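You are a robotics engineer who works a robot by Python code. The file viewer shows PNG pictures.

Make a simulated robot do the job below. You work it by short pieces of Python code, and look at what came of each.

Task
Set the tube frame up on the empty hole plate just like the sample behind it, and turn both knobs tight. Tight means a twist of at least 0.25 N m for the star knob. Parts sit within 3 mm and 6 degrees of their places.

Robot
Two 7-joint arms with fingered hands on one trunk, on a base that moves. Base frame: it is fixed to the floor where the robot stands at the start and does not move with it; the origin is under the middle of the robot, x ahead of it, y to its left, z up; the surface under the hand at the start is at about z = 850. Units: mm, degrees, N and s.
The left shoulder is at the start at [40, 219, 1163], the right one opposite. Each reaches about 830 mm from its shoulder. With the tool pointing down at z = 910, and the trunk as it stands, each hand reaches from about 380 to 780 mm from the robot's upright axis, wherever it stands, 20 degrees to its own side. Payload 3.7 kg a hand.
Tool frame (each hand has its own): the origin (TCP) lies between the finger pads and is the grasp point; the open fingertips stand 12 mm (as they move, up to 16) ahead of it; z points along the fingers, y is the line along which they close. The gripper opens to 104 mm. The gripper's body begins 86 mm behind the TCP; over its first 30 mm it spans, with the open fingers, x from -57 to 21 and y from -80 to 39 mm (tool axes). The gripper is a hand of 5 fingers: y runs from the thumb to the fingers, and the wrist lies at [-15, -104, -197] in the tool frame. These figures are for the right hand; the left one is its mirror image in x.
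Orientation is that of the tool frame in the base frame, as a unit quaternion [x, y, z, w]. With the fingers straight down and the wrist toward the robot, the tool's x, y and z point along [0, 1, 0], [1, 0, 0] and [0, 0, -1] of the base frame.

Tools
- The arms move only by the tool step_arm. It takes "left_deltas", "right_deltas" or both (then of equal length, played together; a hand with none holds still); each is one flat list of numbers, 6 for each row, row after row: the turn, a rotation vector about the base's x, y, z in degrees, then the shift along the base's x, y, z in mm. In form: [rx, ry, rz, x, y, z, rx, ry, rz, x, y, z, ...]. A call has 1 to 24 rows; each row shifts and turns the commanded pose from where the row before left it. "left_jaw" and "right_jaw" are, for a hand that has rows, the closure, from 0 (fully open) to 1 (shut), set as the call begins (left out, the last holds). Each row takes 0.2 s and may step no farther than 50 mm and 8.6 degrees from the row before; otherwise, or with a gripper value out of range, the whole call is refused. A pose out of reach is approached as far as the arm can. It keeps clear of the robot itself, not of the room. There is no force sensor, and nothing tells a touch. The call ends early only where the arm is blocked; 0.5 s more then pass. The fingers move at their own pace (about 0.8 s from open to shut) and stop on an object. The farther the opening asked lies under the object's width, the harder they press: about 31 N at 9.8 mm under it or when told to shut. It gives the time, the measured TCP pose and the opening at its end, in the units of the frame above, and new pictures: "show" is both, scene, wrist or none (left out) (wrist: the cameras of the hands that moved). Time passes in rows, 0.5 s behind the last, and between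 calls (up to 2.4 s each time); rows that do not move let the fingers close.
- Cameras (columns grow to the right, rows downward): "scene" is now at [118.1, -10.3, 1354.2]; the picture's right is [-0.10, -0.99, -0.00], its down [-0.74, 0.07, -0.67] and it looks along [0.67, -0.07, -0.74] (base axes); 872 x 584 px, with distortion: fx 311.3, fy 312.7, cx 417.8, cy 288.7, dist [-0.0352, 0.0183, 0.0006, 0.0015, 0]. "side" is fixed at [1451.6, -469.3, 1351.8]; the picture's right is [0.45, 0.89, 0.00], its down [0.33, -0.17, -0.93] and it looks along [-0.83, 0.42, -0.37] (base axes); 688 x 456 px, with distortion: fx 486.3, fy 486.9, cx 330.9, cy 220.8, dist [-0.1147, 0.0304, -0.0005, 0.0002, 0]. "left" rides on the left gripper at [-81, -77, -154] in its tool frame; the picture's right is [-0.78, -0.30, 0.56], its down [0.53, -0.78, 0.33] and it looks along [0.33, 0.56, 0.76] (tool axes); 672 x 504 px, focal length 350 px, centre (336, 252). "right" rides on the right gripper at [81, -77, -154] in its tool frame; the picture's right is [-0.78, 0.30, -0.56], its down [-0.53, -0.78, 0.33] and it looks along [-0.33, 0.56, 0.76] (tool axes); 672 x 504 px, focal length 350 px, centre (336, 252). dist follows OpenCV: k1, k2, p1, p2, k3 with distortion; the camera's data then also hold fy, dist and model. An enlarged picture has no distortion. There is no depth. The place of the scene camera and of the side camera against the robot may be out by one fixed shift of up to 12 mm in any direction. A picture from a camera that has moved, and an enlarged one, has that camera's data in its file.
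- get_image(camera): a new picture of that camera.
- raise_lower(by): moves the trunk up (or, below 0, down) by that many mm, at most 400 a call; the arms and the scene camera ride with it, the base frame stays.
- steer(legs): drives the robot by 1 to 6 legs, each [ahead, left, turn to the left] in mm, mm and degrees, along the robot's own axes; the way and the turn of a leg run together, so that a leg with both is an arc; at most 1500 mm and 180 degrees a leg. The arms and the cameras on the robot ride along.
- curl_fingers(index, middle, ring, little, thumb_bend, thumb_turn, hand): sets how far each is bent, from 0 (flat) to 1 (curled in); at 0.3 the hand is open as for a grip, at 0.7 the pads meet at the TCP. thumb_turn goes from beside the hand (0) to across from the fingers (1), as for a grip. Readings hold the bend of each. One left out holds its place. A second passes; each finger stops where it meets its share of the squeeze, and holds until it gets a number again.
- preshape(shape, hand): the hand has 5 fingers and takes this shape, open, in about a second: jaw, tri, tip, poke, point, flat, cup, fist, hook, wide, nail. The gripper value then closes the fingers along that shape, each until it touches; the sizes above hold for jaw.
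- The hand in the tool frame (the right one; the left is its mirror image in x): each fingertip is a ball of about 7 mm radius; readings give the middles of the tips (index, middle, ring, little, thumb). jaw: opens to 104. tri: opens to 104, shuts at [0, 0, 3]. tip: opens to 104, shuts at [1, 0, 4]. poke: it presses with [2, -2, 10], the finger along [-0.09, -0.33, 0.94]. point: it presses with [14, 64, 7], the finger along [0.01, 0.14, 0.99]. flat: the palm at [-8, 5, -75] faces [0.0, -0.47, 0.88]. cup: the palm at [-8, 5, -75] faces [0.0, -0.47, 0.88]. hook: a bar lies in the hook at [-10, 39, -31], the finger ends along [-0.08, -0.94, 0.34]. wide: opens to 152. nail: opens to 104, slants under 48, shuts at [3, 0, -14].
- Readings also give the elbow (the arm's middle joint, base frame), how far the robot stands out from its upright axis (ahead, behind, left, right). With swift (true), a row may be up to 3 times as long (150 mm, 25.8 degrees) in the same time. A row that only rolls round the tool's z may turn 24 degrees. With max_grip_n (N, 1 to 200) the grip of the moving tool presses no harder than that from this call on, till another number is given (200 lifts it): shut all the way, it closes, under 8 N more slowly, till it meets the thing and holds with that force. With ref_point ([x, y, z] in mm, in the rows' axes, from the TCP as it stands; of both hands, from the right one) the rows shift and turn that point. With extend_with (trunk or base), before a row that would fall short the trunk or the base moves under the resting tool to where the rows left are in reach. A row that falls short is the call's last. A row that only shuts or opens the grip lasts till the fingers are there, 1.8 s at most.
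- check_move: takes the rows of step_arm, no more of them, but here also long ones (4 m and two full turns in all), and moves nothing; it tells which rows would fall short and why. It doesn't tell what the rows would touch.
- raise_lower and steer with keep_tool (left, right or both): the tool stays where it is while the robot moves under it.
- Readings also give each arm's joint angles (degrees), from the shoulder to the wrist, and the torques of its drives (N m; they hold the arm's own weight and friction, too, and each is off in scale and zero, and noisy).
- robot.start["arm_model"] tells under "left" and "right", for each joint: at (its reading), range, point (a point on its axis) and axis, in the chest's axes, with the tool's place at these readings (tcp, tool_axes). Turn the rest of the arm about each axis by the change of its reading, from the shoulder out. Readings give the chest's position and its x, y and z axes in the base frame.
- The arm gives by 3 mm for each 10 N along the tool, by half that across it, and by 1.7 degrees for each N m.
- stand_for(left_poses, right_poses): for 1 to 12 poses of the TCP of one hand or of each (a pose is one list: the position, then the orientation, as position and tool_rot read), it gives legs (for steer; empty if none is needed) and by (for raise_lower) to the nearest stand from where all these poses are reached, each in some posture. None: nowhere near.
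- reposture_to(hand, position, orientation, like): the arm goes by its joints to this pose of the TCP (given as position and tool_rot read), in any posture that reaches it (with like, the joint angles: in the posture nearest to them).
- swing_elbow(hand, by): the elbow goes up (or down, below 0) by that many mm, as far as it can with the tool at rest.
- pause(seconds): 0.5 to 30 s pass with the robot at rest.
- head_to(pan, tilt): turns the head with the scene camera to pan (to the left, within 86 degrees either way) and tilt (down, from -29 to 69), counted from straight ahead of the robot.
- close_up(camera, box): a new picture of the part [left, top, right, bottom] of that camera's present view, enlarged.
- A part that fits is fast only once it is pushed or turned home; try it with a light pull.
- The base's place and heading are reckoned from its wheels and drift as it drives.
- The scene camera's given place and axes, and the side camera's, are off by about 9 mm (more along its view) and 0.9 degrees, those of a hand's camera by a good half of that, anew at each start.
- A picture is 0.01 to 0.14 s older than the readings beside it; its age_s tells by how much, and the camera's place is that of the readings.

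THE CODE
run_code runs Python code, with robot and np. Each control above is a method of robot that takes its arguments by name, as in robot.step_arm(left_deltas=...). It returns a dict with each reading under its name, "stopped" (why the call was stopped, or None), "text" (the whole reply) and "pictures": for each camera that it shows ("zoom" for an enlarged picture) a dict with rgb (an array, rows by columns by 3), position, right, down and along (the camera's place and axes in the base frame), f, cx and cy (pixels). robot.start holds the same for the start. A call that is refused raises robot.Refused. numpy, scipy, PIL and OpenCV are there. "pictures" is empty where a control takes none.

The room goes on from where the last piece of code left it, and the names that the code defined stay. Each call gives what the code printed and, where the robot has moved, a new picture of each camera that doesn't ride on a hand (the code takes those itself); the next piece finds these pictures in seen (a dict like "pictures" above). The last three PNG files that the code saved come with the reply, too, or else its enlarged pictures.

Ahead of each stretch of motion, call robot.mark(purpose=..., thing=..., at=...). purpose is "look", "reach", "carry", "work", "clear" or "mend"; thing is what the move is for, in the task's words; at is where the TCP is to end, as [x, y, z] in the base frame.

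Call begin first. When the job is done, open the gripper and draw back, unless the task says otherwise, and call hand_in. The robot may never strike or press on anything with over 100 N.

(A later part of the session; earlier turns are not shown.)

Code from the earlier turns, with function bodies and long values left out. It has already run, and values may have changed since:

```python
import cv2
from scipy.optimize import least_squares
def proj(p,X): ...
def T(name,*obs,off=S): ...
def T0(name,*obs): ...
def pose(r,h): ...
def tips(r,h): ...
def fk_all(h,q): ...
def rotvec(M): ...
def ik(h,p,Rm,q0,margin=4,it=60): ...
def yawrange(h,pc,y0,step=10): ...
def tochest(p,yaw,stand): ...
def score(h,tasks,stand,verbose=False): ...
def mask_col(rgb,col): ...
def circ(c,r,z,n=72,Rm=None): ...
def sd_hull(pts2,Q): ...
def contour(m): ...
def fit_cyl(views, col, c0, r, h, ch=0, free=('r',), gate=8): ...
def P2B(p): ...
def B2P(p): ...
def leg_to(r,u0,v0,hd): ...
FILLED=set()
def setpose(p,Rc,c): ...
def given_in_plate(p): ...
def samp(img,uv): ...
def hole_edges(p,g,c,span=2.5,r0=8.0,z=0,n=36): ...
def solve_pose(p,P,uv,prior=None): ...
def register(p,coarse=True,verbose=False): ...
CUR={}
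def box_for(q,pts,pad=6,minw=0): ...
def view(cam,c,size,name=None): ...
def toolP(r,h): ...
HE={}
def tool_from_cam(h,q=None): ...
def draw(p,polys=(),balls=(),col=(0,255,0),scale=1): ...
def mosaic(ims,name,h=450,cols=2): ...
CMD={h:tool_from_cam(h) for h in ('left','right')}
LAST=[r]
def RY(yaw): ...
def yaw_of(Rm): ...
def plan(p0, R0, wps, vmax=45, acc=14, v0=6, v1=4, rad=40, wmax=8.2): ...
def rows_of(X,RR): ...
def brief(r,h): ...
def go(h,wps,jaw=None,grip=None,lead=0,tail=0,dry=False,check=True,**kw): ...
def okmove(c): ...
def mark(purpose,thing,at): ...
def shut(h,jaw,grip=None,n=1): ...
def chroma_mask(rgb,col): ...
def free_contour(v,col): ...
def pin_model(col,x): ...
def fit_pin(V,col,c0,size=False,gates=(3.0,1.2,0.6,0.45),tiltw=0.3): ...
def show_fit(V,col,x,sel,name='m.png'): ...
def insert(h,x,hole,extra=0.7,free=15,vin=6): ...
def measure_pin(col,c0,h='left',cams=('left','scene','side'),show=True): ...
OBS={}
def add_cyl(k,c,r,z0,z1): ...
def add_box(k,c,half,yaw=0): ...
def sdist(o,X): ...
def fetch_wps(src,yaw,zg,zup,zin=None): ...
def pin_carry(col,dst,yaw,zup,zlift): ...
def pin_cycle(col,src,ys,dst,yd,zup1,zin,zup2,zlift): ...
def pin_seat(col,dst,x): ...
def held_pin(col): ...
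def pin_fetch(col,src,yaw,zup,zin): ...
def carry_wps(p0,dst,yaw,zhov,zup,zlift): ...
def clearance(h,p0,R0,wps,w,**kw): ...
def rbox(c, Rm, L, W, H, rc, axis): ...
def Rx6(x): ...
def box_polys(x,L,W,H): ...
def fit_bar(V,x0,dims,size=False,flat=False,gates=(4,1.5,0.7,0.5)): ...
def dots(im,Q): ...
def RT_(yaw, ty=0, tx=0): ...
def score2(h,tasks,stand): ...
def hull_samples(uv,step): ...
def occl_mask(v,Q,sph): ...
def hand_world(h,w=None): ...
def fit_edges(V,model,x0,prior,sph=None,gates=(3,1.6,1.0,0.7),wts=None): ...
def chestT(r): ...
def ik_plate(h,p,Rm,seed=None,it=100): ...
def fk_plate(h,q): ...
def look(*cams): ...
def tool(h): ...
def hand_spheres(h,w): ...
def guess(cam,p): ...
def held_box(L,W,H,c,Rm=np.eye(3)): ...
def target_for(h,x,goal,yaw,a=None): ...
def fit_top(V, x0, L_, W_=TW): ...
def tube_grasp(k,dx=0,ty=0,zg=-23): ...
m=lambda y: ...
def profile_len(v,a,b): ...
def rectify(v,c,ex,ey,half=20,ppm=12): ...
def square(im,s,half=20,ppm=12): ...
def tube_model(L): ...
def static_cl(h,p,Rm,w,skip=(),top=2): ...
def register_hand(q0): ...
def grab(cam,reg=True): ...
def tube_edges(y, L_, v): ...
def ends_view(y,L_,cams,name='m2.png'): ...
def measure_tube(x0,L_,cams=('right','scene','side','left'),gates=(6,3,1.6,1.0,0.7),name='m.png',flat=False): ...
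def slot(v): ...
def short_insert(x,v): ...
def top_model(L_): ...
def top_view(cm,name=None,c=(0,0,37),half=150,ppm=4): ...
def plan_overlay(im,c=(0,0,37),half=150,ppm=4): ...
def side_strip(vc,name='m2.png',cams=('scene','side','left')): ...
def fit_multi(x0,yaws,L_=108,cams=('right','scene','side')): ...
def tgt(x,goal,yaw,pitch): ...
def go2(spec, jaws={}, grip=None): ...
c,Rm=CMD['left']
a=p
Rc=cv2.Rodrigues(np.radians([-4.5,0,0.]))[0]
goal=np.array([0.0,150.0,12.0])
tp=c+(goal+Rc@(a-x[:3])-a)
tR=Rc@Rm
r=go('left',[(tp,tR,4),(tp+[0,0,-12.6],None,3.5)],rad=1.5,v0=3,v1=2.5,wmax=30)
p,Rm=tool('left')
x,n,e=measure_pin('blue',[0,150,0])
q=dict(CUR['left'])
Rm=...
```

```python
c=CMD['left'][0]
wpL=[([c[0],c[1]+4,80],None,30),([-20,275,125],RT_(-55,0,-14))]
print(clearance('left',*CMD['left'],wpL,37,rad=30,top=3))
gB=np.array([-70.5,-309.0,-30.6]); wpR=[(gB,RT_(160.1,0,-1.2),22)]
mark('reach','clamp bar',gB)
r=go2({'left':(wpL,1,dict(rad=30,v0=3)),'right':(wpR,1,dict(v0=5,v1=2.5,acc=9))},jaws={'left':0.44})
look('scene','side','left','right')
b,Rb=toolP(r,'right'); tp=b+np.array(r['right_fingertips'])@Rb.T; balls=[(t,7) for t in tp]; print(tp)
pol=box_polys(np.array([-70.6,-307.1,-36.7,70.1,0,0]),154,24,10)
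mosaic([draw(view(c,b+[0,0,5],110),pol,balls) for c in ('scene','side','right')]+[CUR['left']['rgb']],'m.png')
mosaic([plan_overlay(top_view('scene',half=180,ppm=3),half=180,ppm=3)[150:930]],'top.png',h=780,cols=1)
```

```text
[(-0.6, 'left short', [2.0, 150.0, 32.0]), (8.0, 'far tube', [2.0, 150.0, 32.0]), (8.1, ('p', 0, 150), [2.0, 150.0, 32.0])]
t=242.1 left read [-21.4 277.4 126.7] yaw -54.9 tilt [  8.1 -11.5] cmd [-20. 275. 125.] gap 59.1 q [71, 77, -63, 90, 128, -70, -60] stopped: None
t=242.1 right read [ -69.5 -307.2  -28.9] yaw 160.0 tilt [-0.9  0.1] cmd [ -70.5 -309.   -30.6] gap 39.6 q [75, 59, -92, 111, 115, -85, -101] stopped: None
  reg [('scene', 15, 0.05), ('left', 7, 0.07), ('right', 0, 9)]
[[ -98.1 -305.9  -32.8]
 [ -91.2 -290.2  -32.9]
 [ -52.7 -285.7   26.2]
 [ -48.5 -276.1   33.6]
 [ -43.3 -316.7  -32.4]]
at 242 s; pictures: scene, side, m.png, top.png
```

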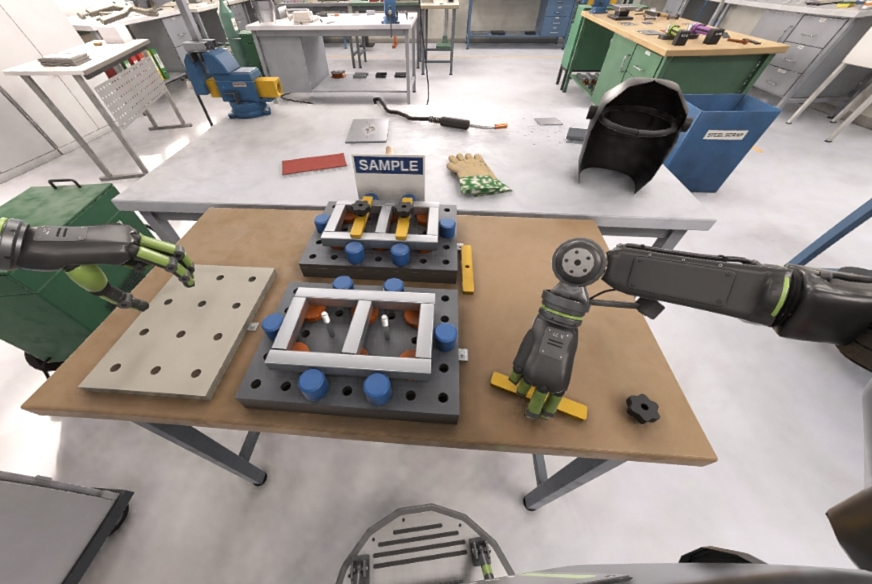

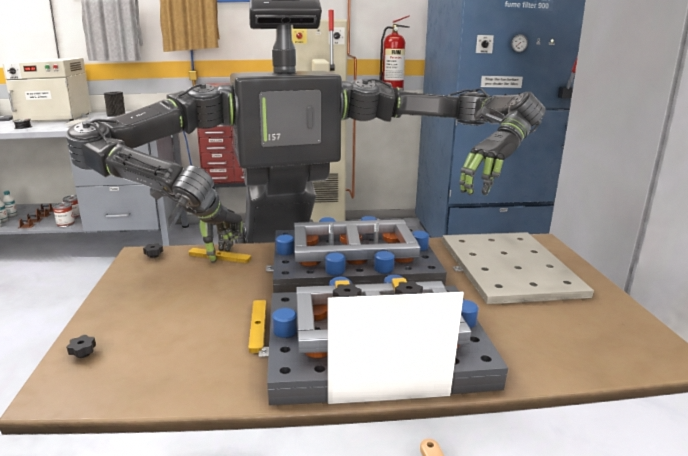

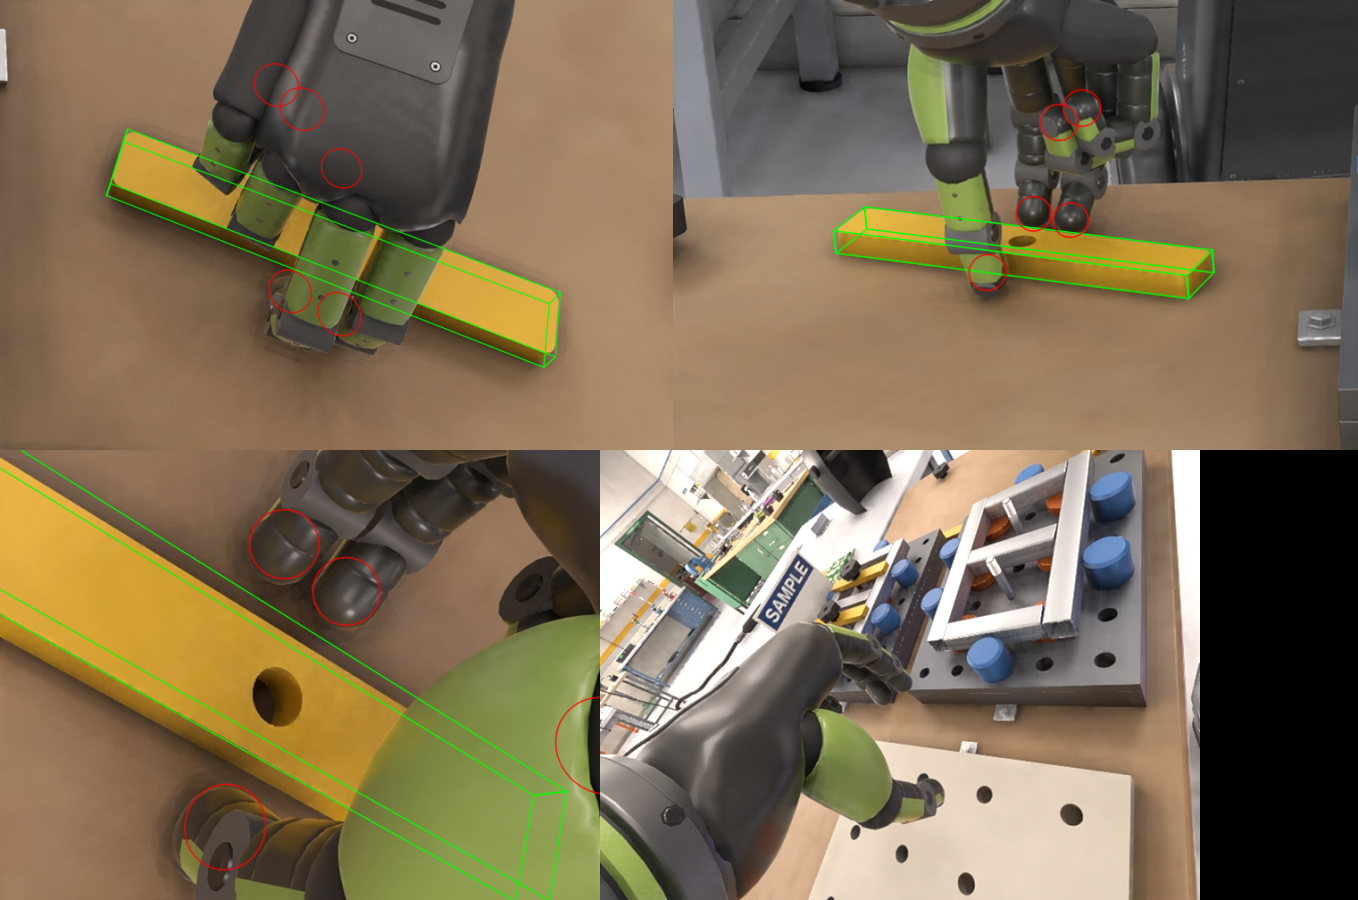

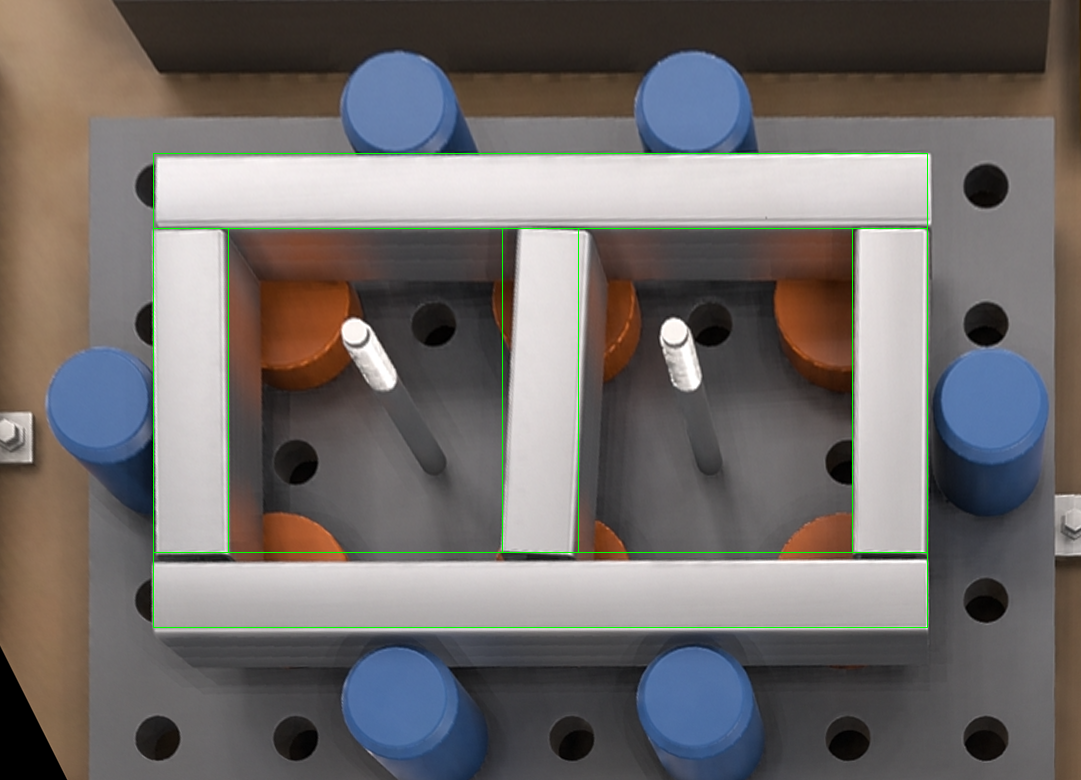

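```python
c,Rm=CMD['right']
r=go('right',[(c+[0,0,-1.3],Rm)],jaw=1.0,grip=18,tail=4)
print(r['right_fingertips'])
look('scene','side','right')
b,Rb=toolP(r,'right'); tp=b+np.array(r['right_fingertips'])@Rb.T; balls=[(t,7) for t in tp]; print(tp)
mosaic([draw(view(c,b+[0,0,0],80),pol,balls) for c in ('scene','side','right')],'m.png')
```

```text
t=243.6 right read [ -70.2 -307.7  -28.1] yaw 160.0 tilt [-0.4  0.1] cmd [ -70.5 -309.   -31.9] gap 17.7 q [75, 59, -92, 111, 115, -85, -101] stopped: None
[[8.3, 16.6, 4.4], [-9.1, 17.9, 4.2], [-25.7, -7.6, -55.3], [-36.2, -8.2, -62.8], [0.4, -20.2, 4.3]]
  reg [('scene', 14, 0.05), ('right', 0, 9)]
[[ -88.7 -309.9  -32.4]
 [ -84.  -293.1  -32.2]
 [ -53.9 -286.3   27.1]
 [ -49.7 -276.6   34.6]
 [ -51.4 -315.   -32.5]]
at 244 s; pictures: scene, side, m.png
```

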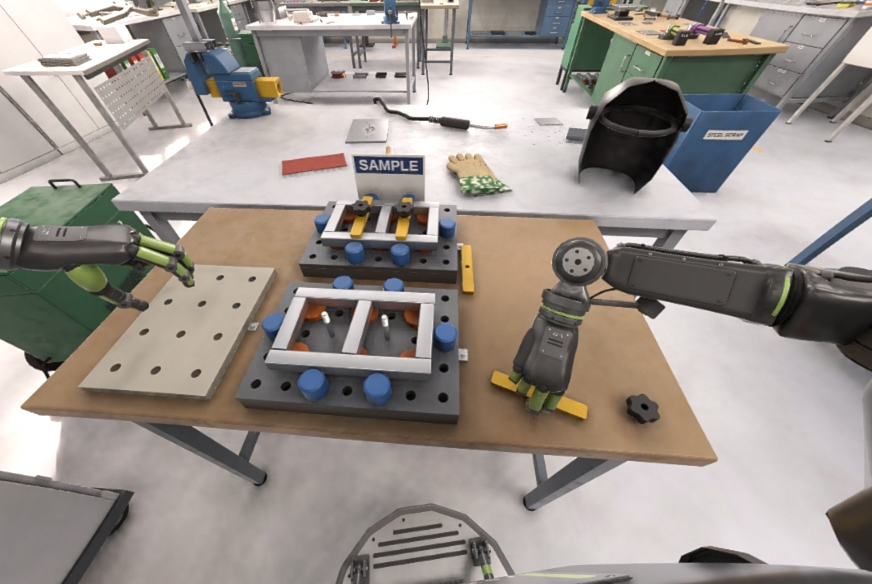

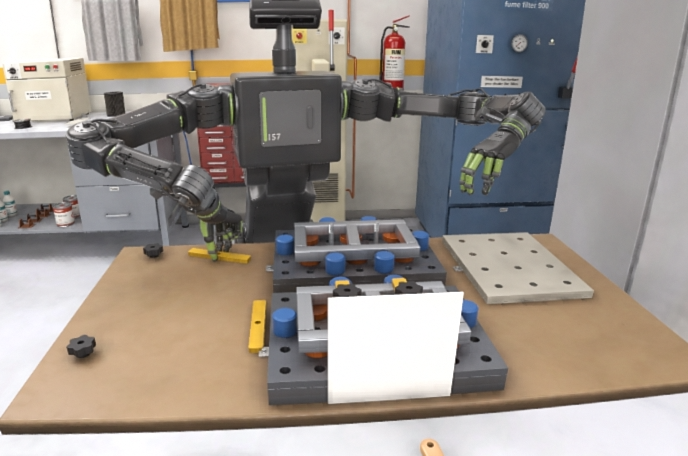

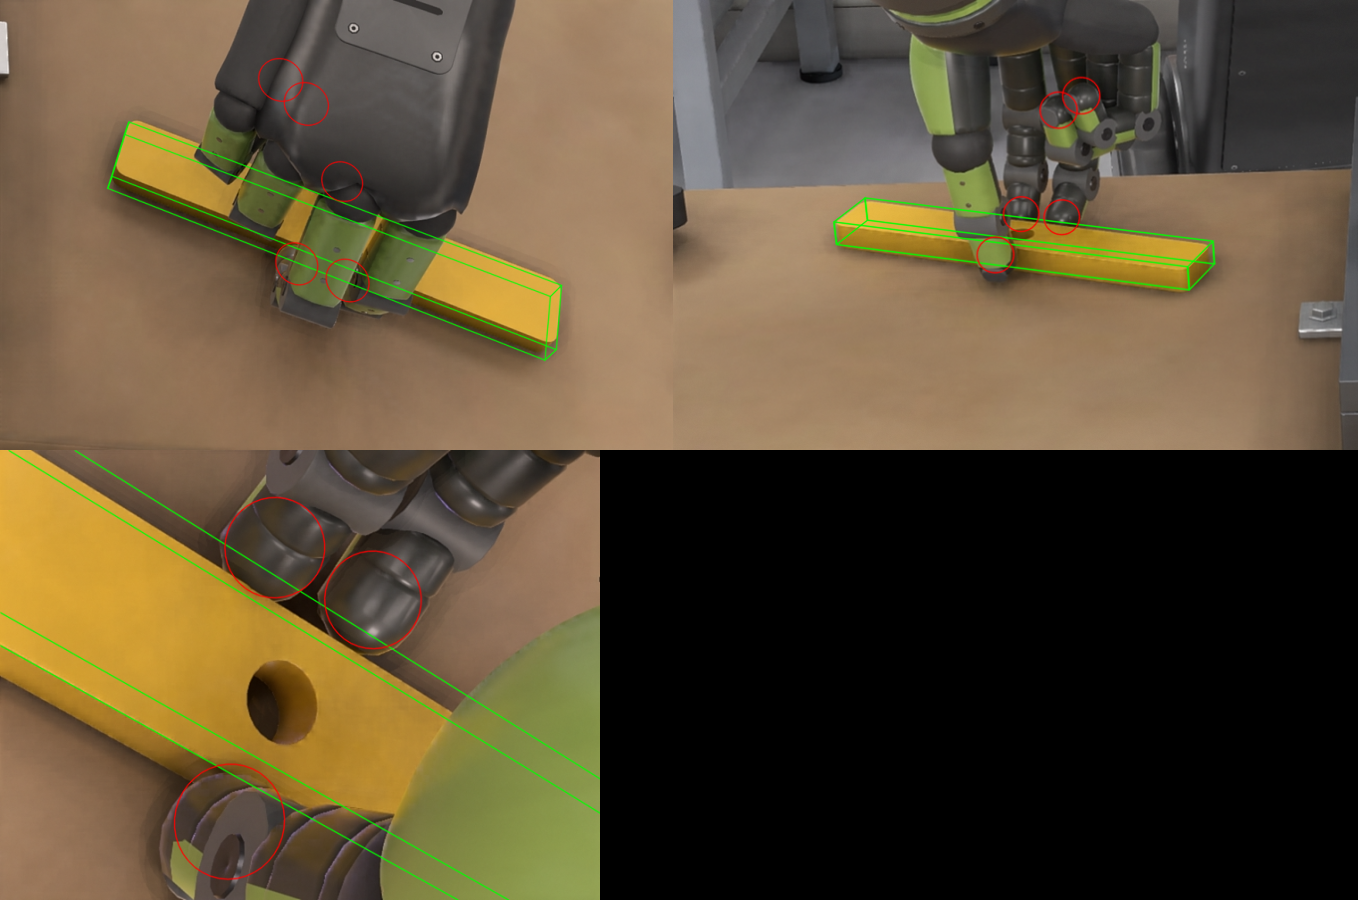

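```python
mark('carry','clamp bar',(0,50,50))
c,Rm=CMD['right']
r=go('right',[(c+[0,0,17],Rm,6)],v0=3,v1=3)
print(r['right_fingertips'])
look('scene','side','right')
BD=(154,24,10)
def bar_model(y): return rbox(y[:3],Rx6(y),*BD,3.5,'z')
def measure_bar(x0,cams=('right','scene','side','left'),gates=(6,3,1.5,1,0.7),name='m.png',flat=False):
    V=[view(c,x0[:3],200) for c in cams if CUR[c].get('rms',0)<1]; sph=hand_world('right'); x=np.array(x0,float)
    C=[]
    for v in V:
        Q=contour(cv2.morphologyEx(chroma_mask(v['rgb'],'yellow').astype(np.uint8),cv2.MORPH_CLOSE,np.ones((5,5),np.uint8)))[::2]
        C.append(Q[~occl_mask(v,Q,sph)] if len(Q) else Q)
    sc=[np.linalg.norm(x[:3]-v['position'])/v['f'] for v in V]
    for g in gates:
        sel=[Q[abs(sd_hull(proj(v,bar_model(x)),Q)*s)<g] if len(Q) else Q for v,Q,s in zip(V,C,sc)]
        f=lambda y:np.concatenate([(sd_hull(proj(v,bar_model(y)),Q)+0.5)*s for v,Q,s in zip(V,sel,sc) if len(Q)]+[y[4:6]*[20 if flat else 0.3,20 if flat else 0.02]])
        s_=least_squares(f,x,loss='cauchy',f_scale=0.3); x=s_.x
    print('  bar',x.round(2).tolist(),[len(q) for q in sel],round(float(np.median(abs(s_.fun))),2))
    if name: mosaic([dots(draw(v,box_polys(x,*BD)[:2]+[circ(x[:3],5.8,5,Rm=Rx6(x))]),Q) for v,Q in zip(V,sel)],name)
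    return x
b,Rb=toolP(r,'right')
x=measure_bar([b[0],b[1],b[2]-8.6,70,0,0],cams=('scene','side'))
_=view('right',b,90,'r.png')
```

```text
t=244.7 right read [ -70.1 -308.1  -14.4] yaw 160.0 tilt [-1.1  0.1] cmd [ -70.5 -309.   -14.9] gap 15.9 q [76, 60, -90, 112, 117, -87, -100] stopped: None
[[8.7, 15.6, 4.6], [-7.8, 15.5, 3.6], [-25.7, -6.1, -63.2], [-36.2, -7.5, -69.1], [-0.6, -18.4, 2.7]]
  reg [('scene', 14, 0.05), ('right', 0, 9)]
  bar [-69.64, -307.38, -22.78, 71.57, -3.29, -0.17] [232, 281] 0.12
at 245 s; pictures: scene, side, m.png, r.png
```

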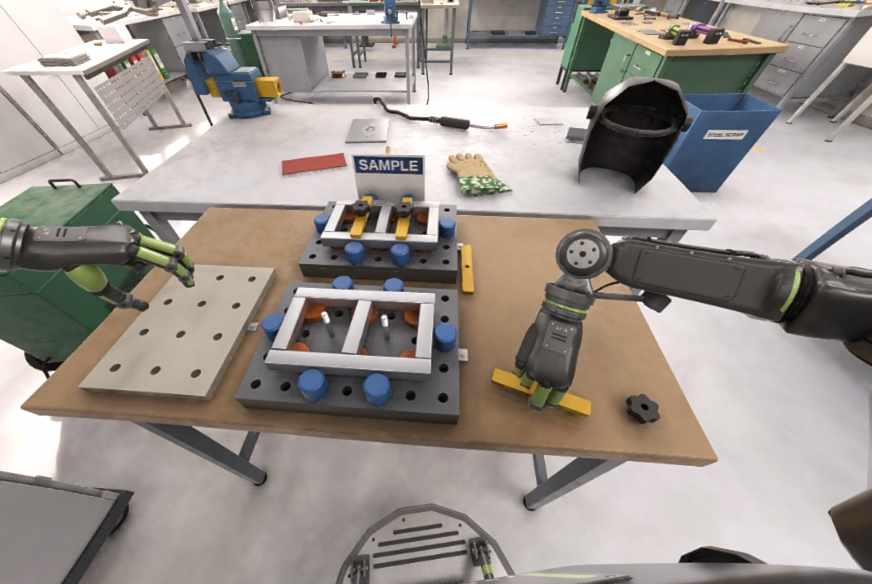

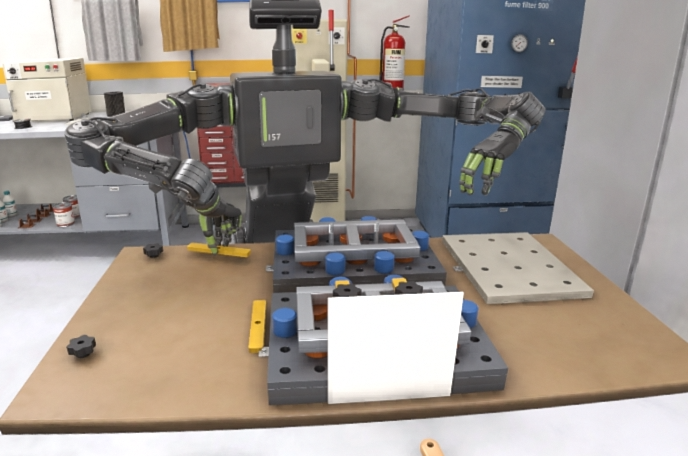

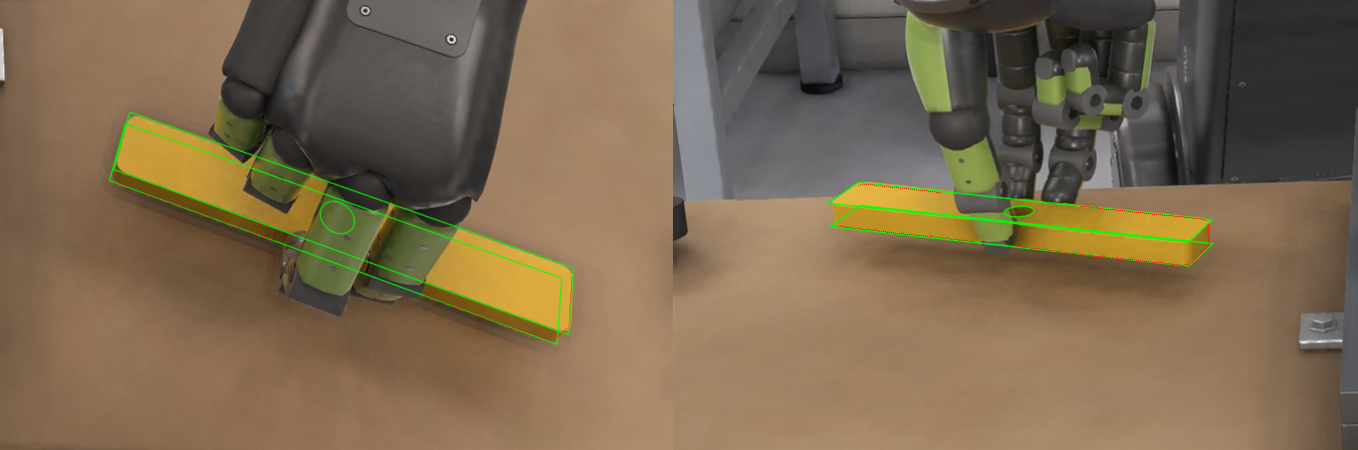

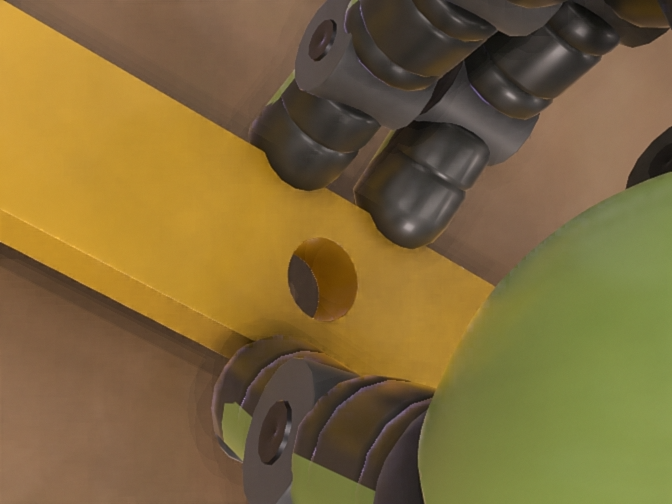

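```python
OBS.pop('barN'); c=CMD['right'][0]
wp=[([c[0]+5,c[1]+10,70],None,24),([-35,-150,96],RT_(120,0,-1.2)),([0,50,96],RT_(90,0,-1.2)),([0,50,83],None,10)]
cl=clearance('right',*CMD['right'],wp,17,held=held_box(154,24,10,[0,-1.5,8.6]),rad=35,top=4,skip=['table']); print(cl); assert cl[0][0]>4
r=go('right',wp,rad=35,v0=4,vmax=36,acc=8,wmax=6.5)
print(r['right_fingertips'])
look('scene','side','right','left'); a,Ra=tool('right'); b,Rb=toolP(r,'right')
x=measure_bar([b[0],b[1],b[2]-8.6,yaw_of(Rb)-90+1,0,0])
_=view('right',b,80,'r.png')
```

```text
[(6.2, 'studL', [1.0, 50.0, 83.0]), (18.9, 'studR', [-15.0, -42.0, 96.0]), (32.2, 'far tube', [1.0, 50.0, 83.0]), (32.2, 'near tube', [1.0, 50.0, 83.0])]
t=249.6 right read [-1.7 51.8 82.6] yaw 90.1 tilt [0.1 1.2] cmd [ 0. 50. 83.] gap 15.2 q [96, 14, -96, 93, 96, -47, -1] stopped: None
[[7.9, 13.4, 5.4], [-8.8, 14.1, 3.5], [-25.3, -3.9, -65.4], [-38.0, -5.3, -70.3], [-0.6, -18.4, 2.7]]
  reg [('scene', 13, 0.04), ('right', 3, 0.07), ('left', 6, 0.07)]
  tool cam [-1.1 53.8 82.2] yaw 90.09 [0.1 1.3] cam-read [ 0.6  2.  -0.4] cam-cmd [-1.1  3.8 -0.8]
  bar [-0.04, 50.43, 74.63, 1.08, 3.95, -0.21] [193, 211, 34, 252] 0.15
at 250 s; pictures: scene, side, m.png, r.png
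```

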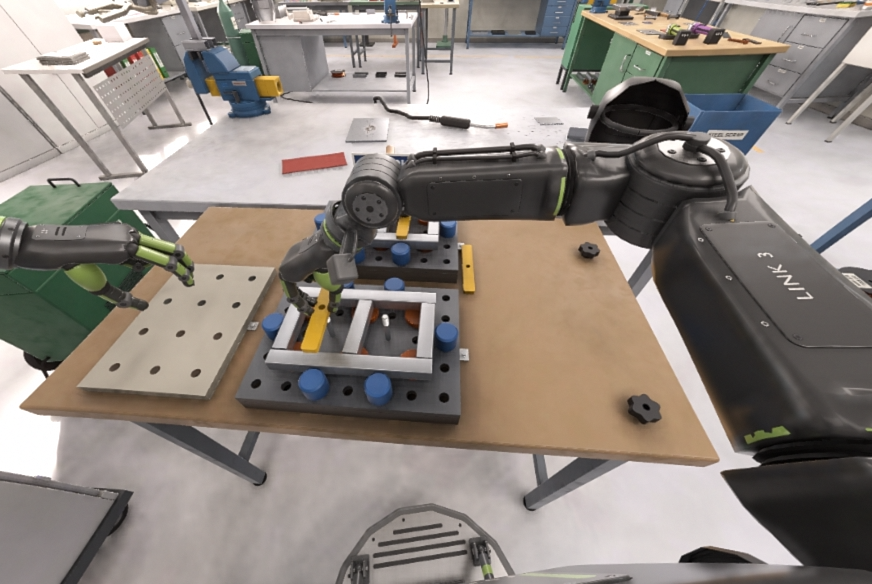

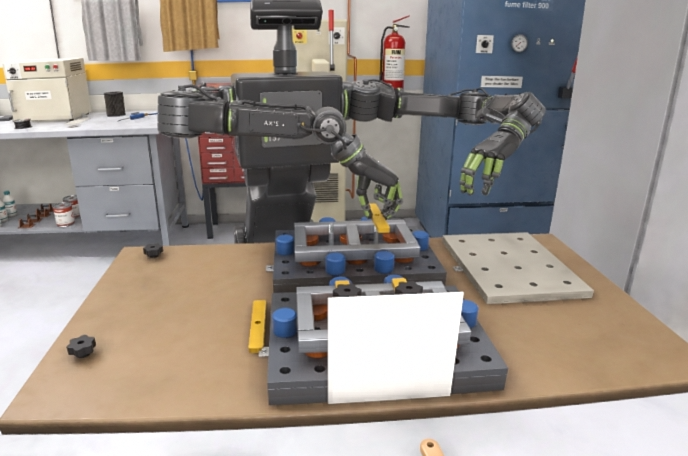

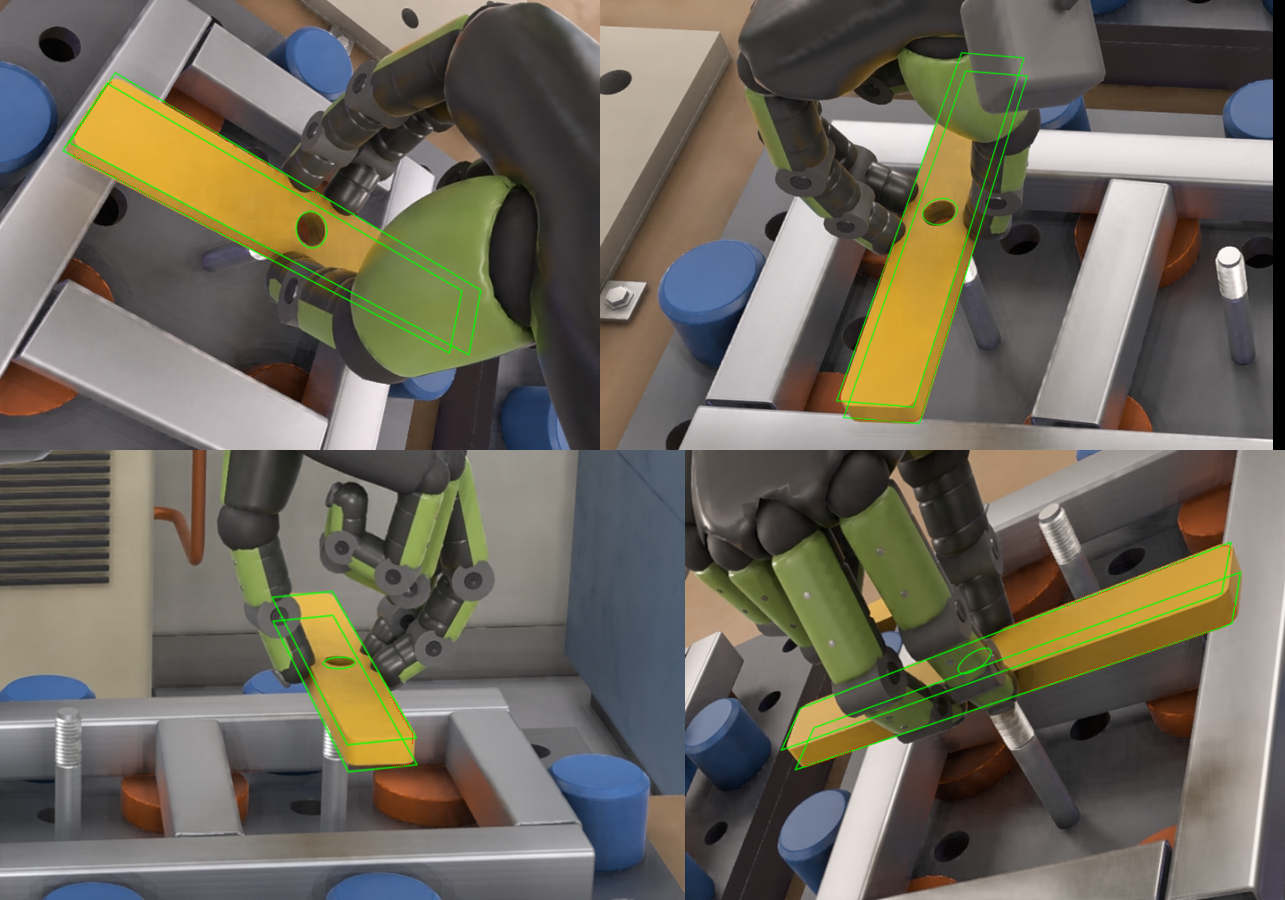

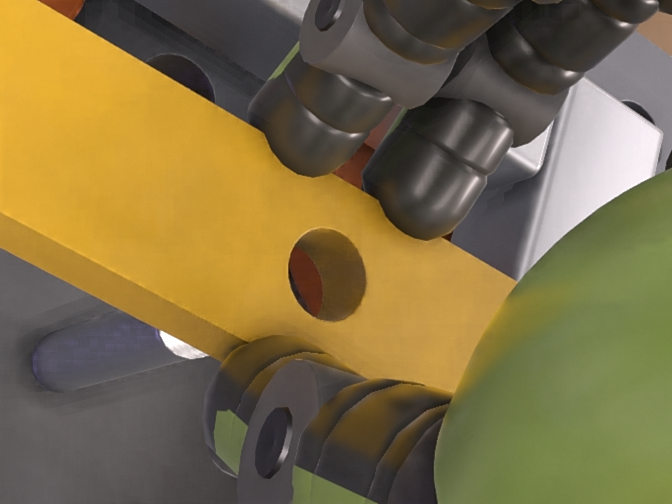

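```python
import inspect
look('right','scene','side','left')
x=measure_bar(x)
tool('right')
print(target_for('right',x,(0,50,70),0))
print(LAST[0]['text'])
```

```text
reg [('right', 3, 0.07), ('scene', 13, 0.04), ('left', 6, 0.07)]
  bar [-0.08, 50.43, 74.57, 1.11, 4.18, -0.23] [198, 220, 31, 247] 0.15
  tool cam [-1.1 53.8 82.2] yaw 90.09 [0.1 1.3] cam-read [ 0.6  1.9 -0.4] cam-cmd [-1.1  3.8 -0.8]
(array([ 0.2, 50.1, 78.2]), array([[-1. ,  0. , -0. ],
       [ 0. ,  1. , -0.1],
       [ 0. , -0.1, -1. ]]))
time_s: 249.6
left_position: [687.5, 291.5, 1018.6]
left_tool_rot: [0.986, 0.11, 0.013, 0.124]
left_finger_gap: 59.1
left_shape: tri
left_bend: [0.47, 0.48, 0.95, 0.96, 0.47, 1.0]
left_fingertips: [[-9.1, 35.4, 4.2], [8.9, 35.7, 3.7], [25.3, -7.3, -55.3], [36.0, -8.7, -61.7], [0.5, -37.6, 3.6]]
left_joint angles: [73.5, 77.3, -65.7, 90.0, 129.0, -68.9, -59.7]
left_joint torques: [9.91, 2.98, 7.09, 0.26, 0.65, 0.42, 0.08]
left_elbow: [392.0, 531.1, 1148.8]
right_position: [619.5, 75.1, 975.0]
right_tool_rot: [0.193, 0.981, 0.01, 0.003]
right_finger_gap: 15.2
right_shape: tri
right_bend: [0.64, 0.64, 1.0, 1.0, 0.63, 1.0]
right_fingertips: [[7.9, 13.4, 5.4], [-8.8, 14.1, 3.5], [-25.3, -3.9, -65.4], [-38.0, -5.3, -70.3], [-0.6, -18.4, 2.7]]
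right_joint angles: [96.3, 13.6, -96.1, 92.6, 96.0, -46.8, -0.7]
right_joint torques: [17.71, 1.16, 7.93, -0.88, -0.01, 1.03, 0.13]
right_elbow: [455.8, -293.7, 1193.1]
right joints allow a turn about the tool's z of: [150.0, -90.0]
trunk travel left (down, up): [-401.0, 70.0]
robot x, y, heading: [166.7, 45.3, -11.1]
stands out: [522.0, 343.0, 586.0, 332.0]
chest position: [169.6, 44.2, 1161.6]
chest axes: [[0.9811, -0.1934, -0.0024], [0.1934, 0.9811, -0.0022], [0.0028, 0.0017, 1.0]]
head pan, tilt: [-5.8, 47.7]
at 250 s; pictures: m.png
```

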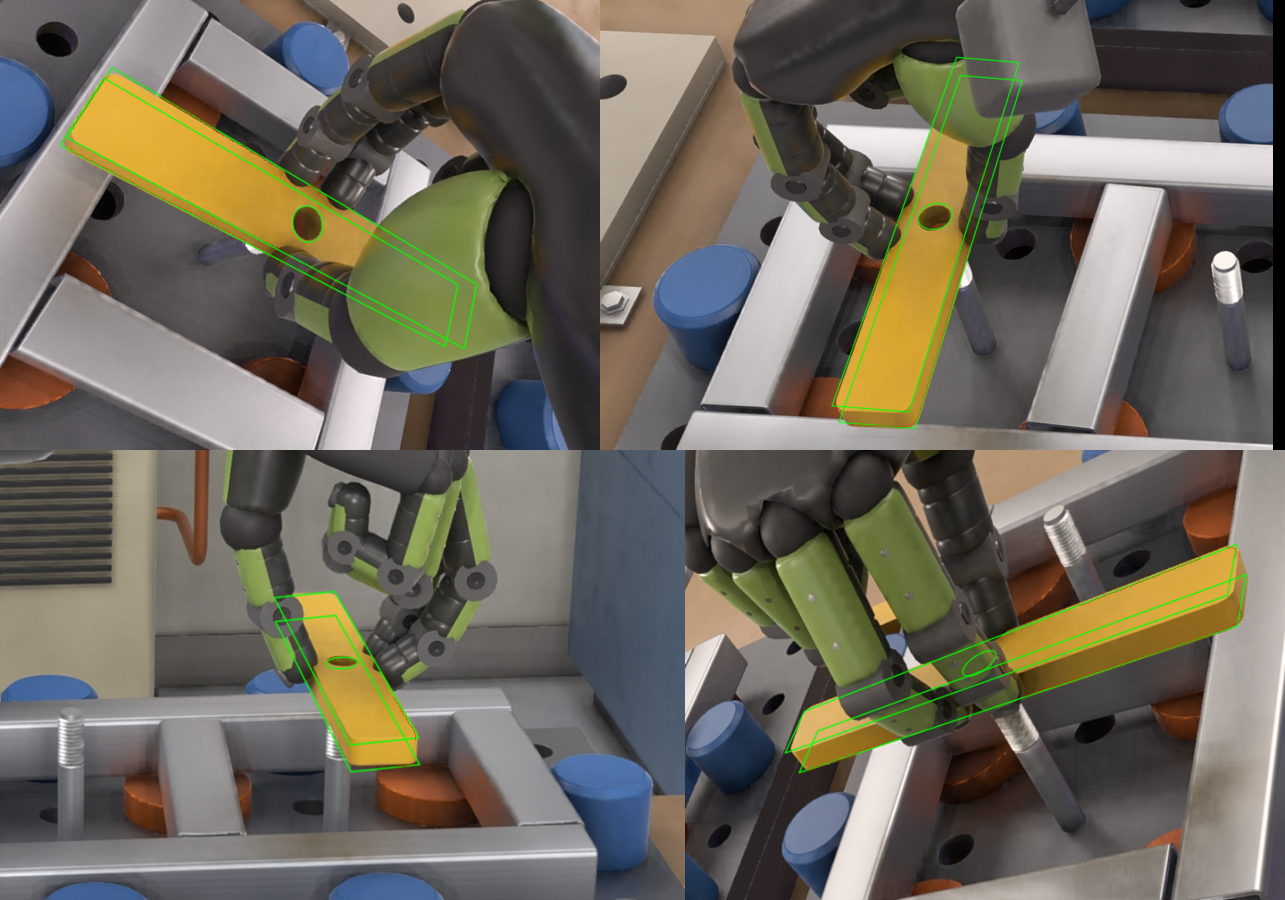

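```python
mark('carry','clamp bar',(0,50,50))
p1,R1=target_for('right',x,(0,50,71.5),0)
p2,R2=target_for('right',x,(0,50,58),0)
print(p1,p2)
go('right',[(p1,R1,3),(p2,R2,4)],v0=2,v1=3,rad=1,wmax=2.5)
look('right','scene','side','left')
x=measure_bar([0,50,58,0,0,0]); tool('right')
```

```text
[ 0.2 50.1 79.7] [ 0.2 50.1 66.2]
Traceback (most recent call last):
  File "code89", line 5, in <module>
    go('right',[(p1,R1,3),(p2,R2,4)],v0=2,v1=3,rad=1,wmax=2.5)
    ~~^^^^^^^^^^^^^^^^^^^^^^^^^^^^^^^^^^^^^^^^^^^^^^^^^^^^^^^^
  File "code20", line 35, in go
    assert len(rows)<=24,len(rows)
           ^^^^^^^^^^^^^
AssertionError: 30
at 250 s; pictures: none, as the robot has not moved
```

```python
go('right',[(p1,R1,3),(p2,R2,4)],v0=2,v1=3,rad=1,vmax=4,wmax=2.5)
look('right','scene','side','left')
x=measure_bar([0,50,58,0,0,0]); tool('right')
```

```text
t=251.2 right read [ 0.  52.3 73.9] yaw 88.9 tilt [-0.2 -2.8] cmd [ 0.2 50.1 66.2] gap 16.7 q [97, 11, -98, 90, 96, -49, 0] stopped: None
  reg [('right', 4, 0.05), ('scene', 12, 0.05), ('left', 5, 0.07)]
  bar [1.09, 51.69, 60.4, 4.4, -10.65, 4.72] [231, 223, 9, 47] 0.2
  tool cam [ 0.1 54.  73.3] yaw 88.83 [-0.2 -2.7] cam-read [ 0.   1.7 -0.6] cam-cmd [-0.1  3.9  7.1]
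at 251 s; pictures: scene, side, m.png
```

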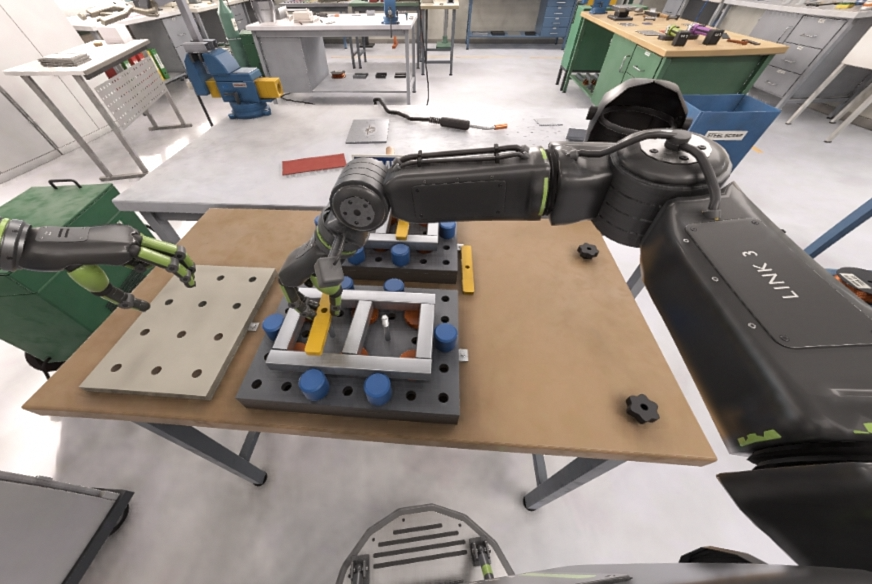

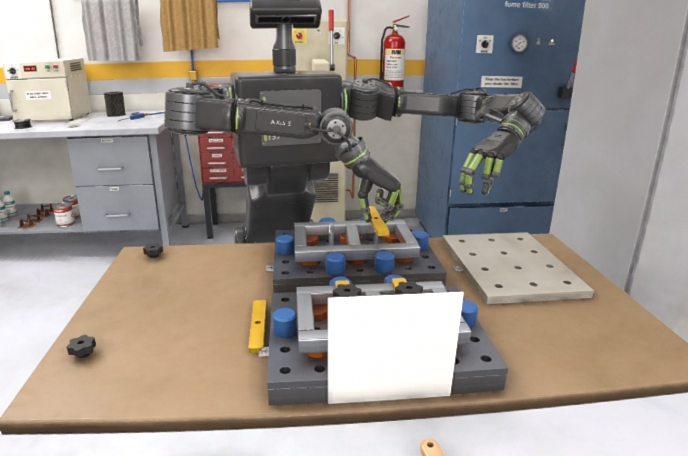

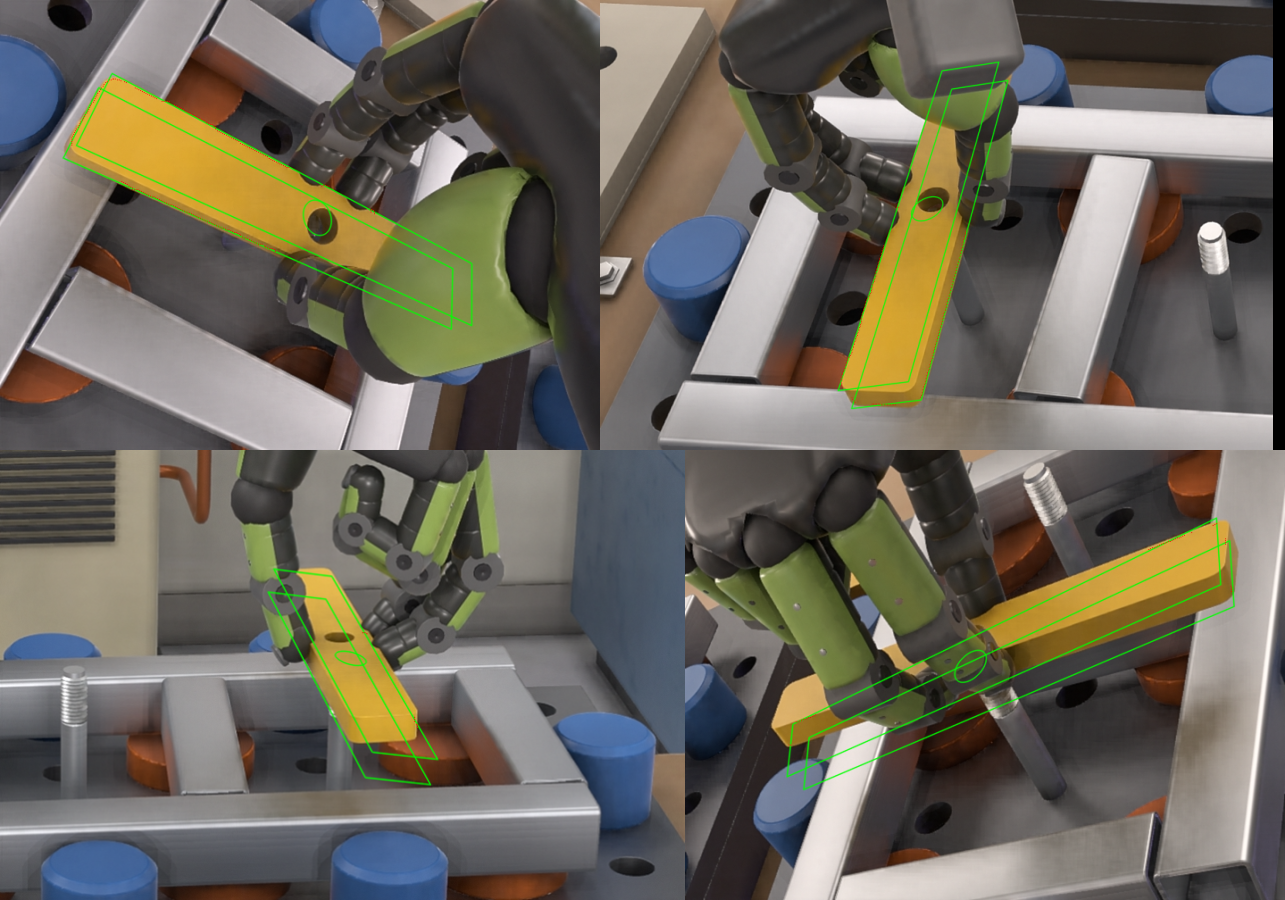

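```python
x=measure_bar([0,50,68,0,0,0])
ims=[]
for c in ('right','scene','side','left'):
    v=view(c,(0,50,66),60)
    ims.append(draw(v,[circ(x[:3],5.8,5,Rm=Rx6(x)),circ((0,50,63.3),5,0)]))
mosaic(ims,'n.png')
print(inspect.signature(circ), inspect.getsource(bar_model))
```

```text
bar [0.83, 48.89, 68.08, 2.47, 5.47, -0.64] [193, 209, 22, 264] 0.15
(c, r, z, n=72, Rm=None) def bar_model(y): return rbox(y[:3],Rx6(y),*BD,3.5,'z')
at 251 s; pictures: m.png, n.png
```

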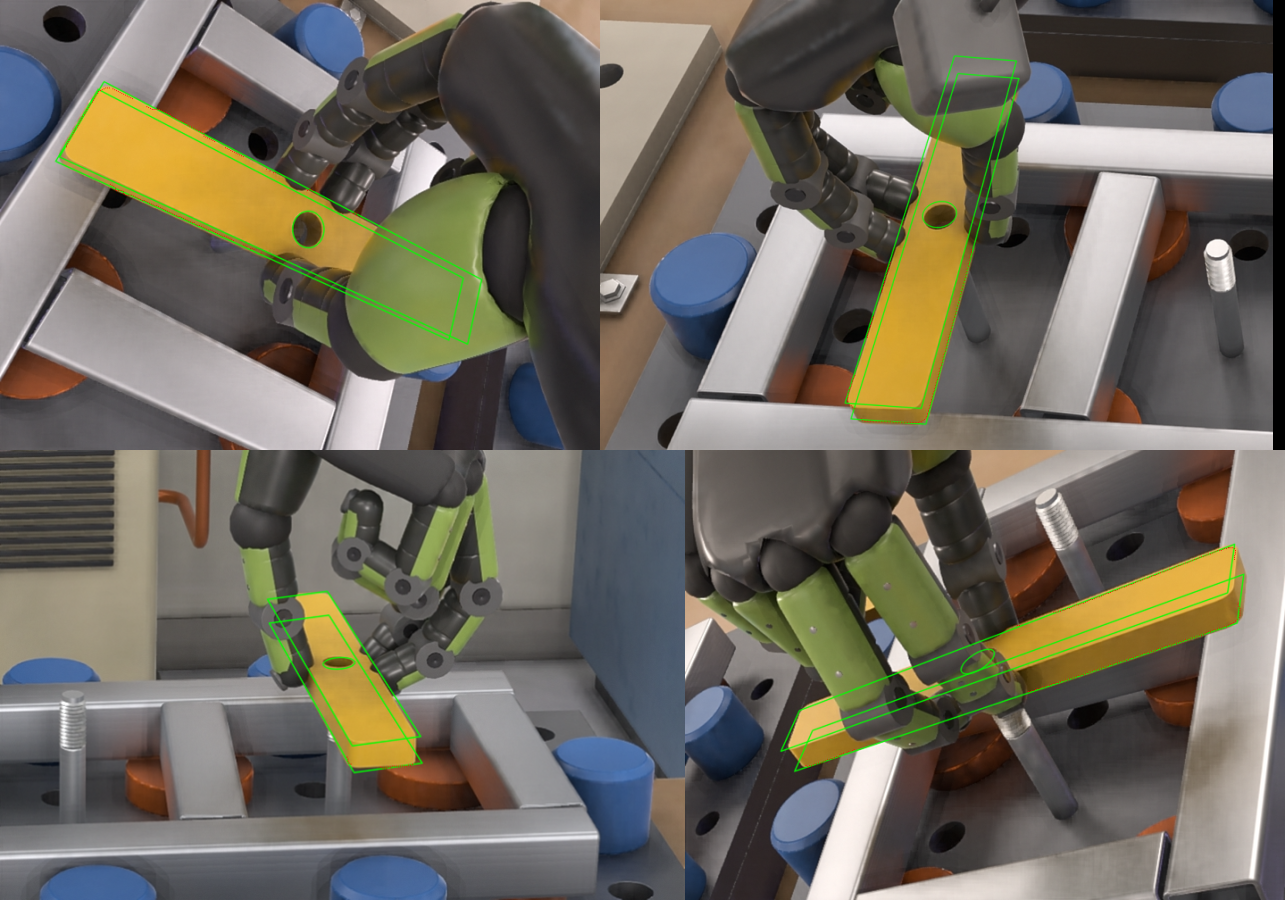

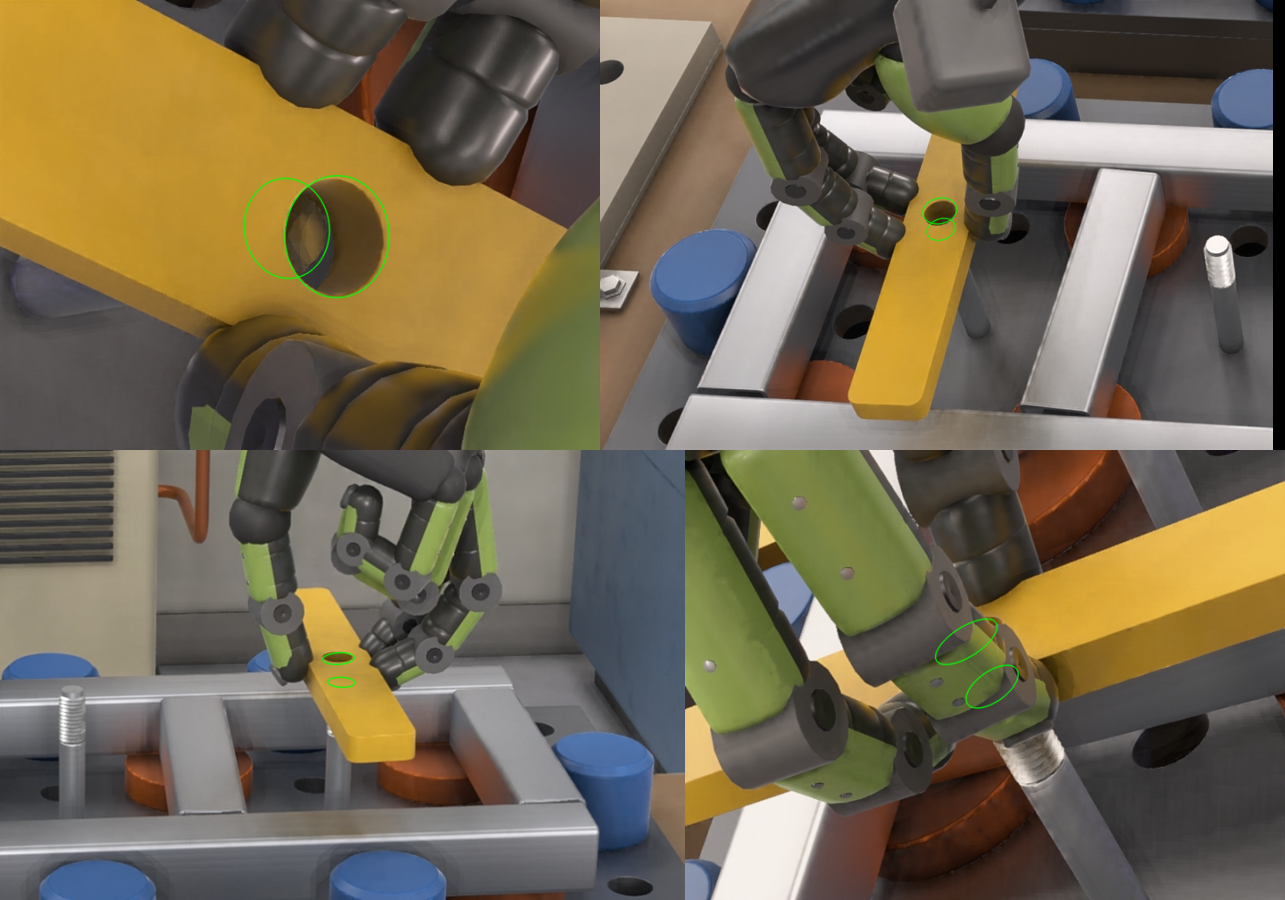

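```python
mark('carry','clamp bar',(0,50,50))
c,Rm=CMD['right']
go('right',[(c+[-0.3,0.2,4.5],None,3),(c+[-1.4,1.0,4.5],None,1)],v0=2,v1=1,rad=0.5,vmax=4)
look('right','scene','side','left')
x=measure_bar([0,50,67,2,4,0]); tool('right')
```

```text
t=251.9 right read [-0.4 50.8 75.1] yaw 88.7 tilt [-0.2 -2.9] cmd [-1.2 51.1 70.7] gap 16.0 q [97, 11, -98, 90, 96, -50, 0] stopped: None
  reg [('right', 3, 0.03), ('scene', 12, 0.05), ('left', 7, 0.08)]
  bar [0.75, 49.01, 68.25, 2.78, 4.69, -0.2] [192, 215, 23, 261] 0.15
  tool cam [ 0.2 53.9 74.1] yaw 88.80 [-0.1 -2.9] cam-read [ 0.6  3.1 -1. ] cam-cmd [1.4 2.8 3.5]
at 252 s; pictures: scene, side, m.png
```

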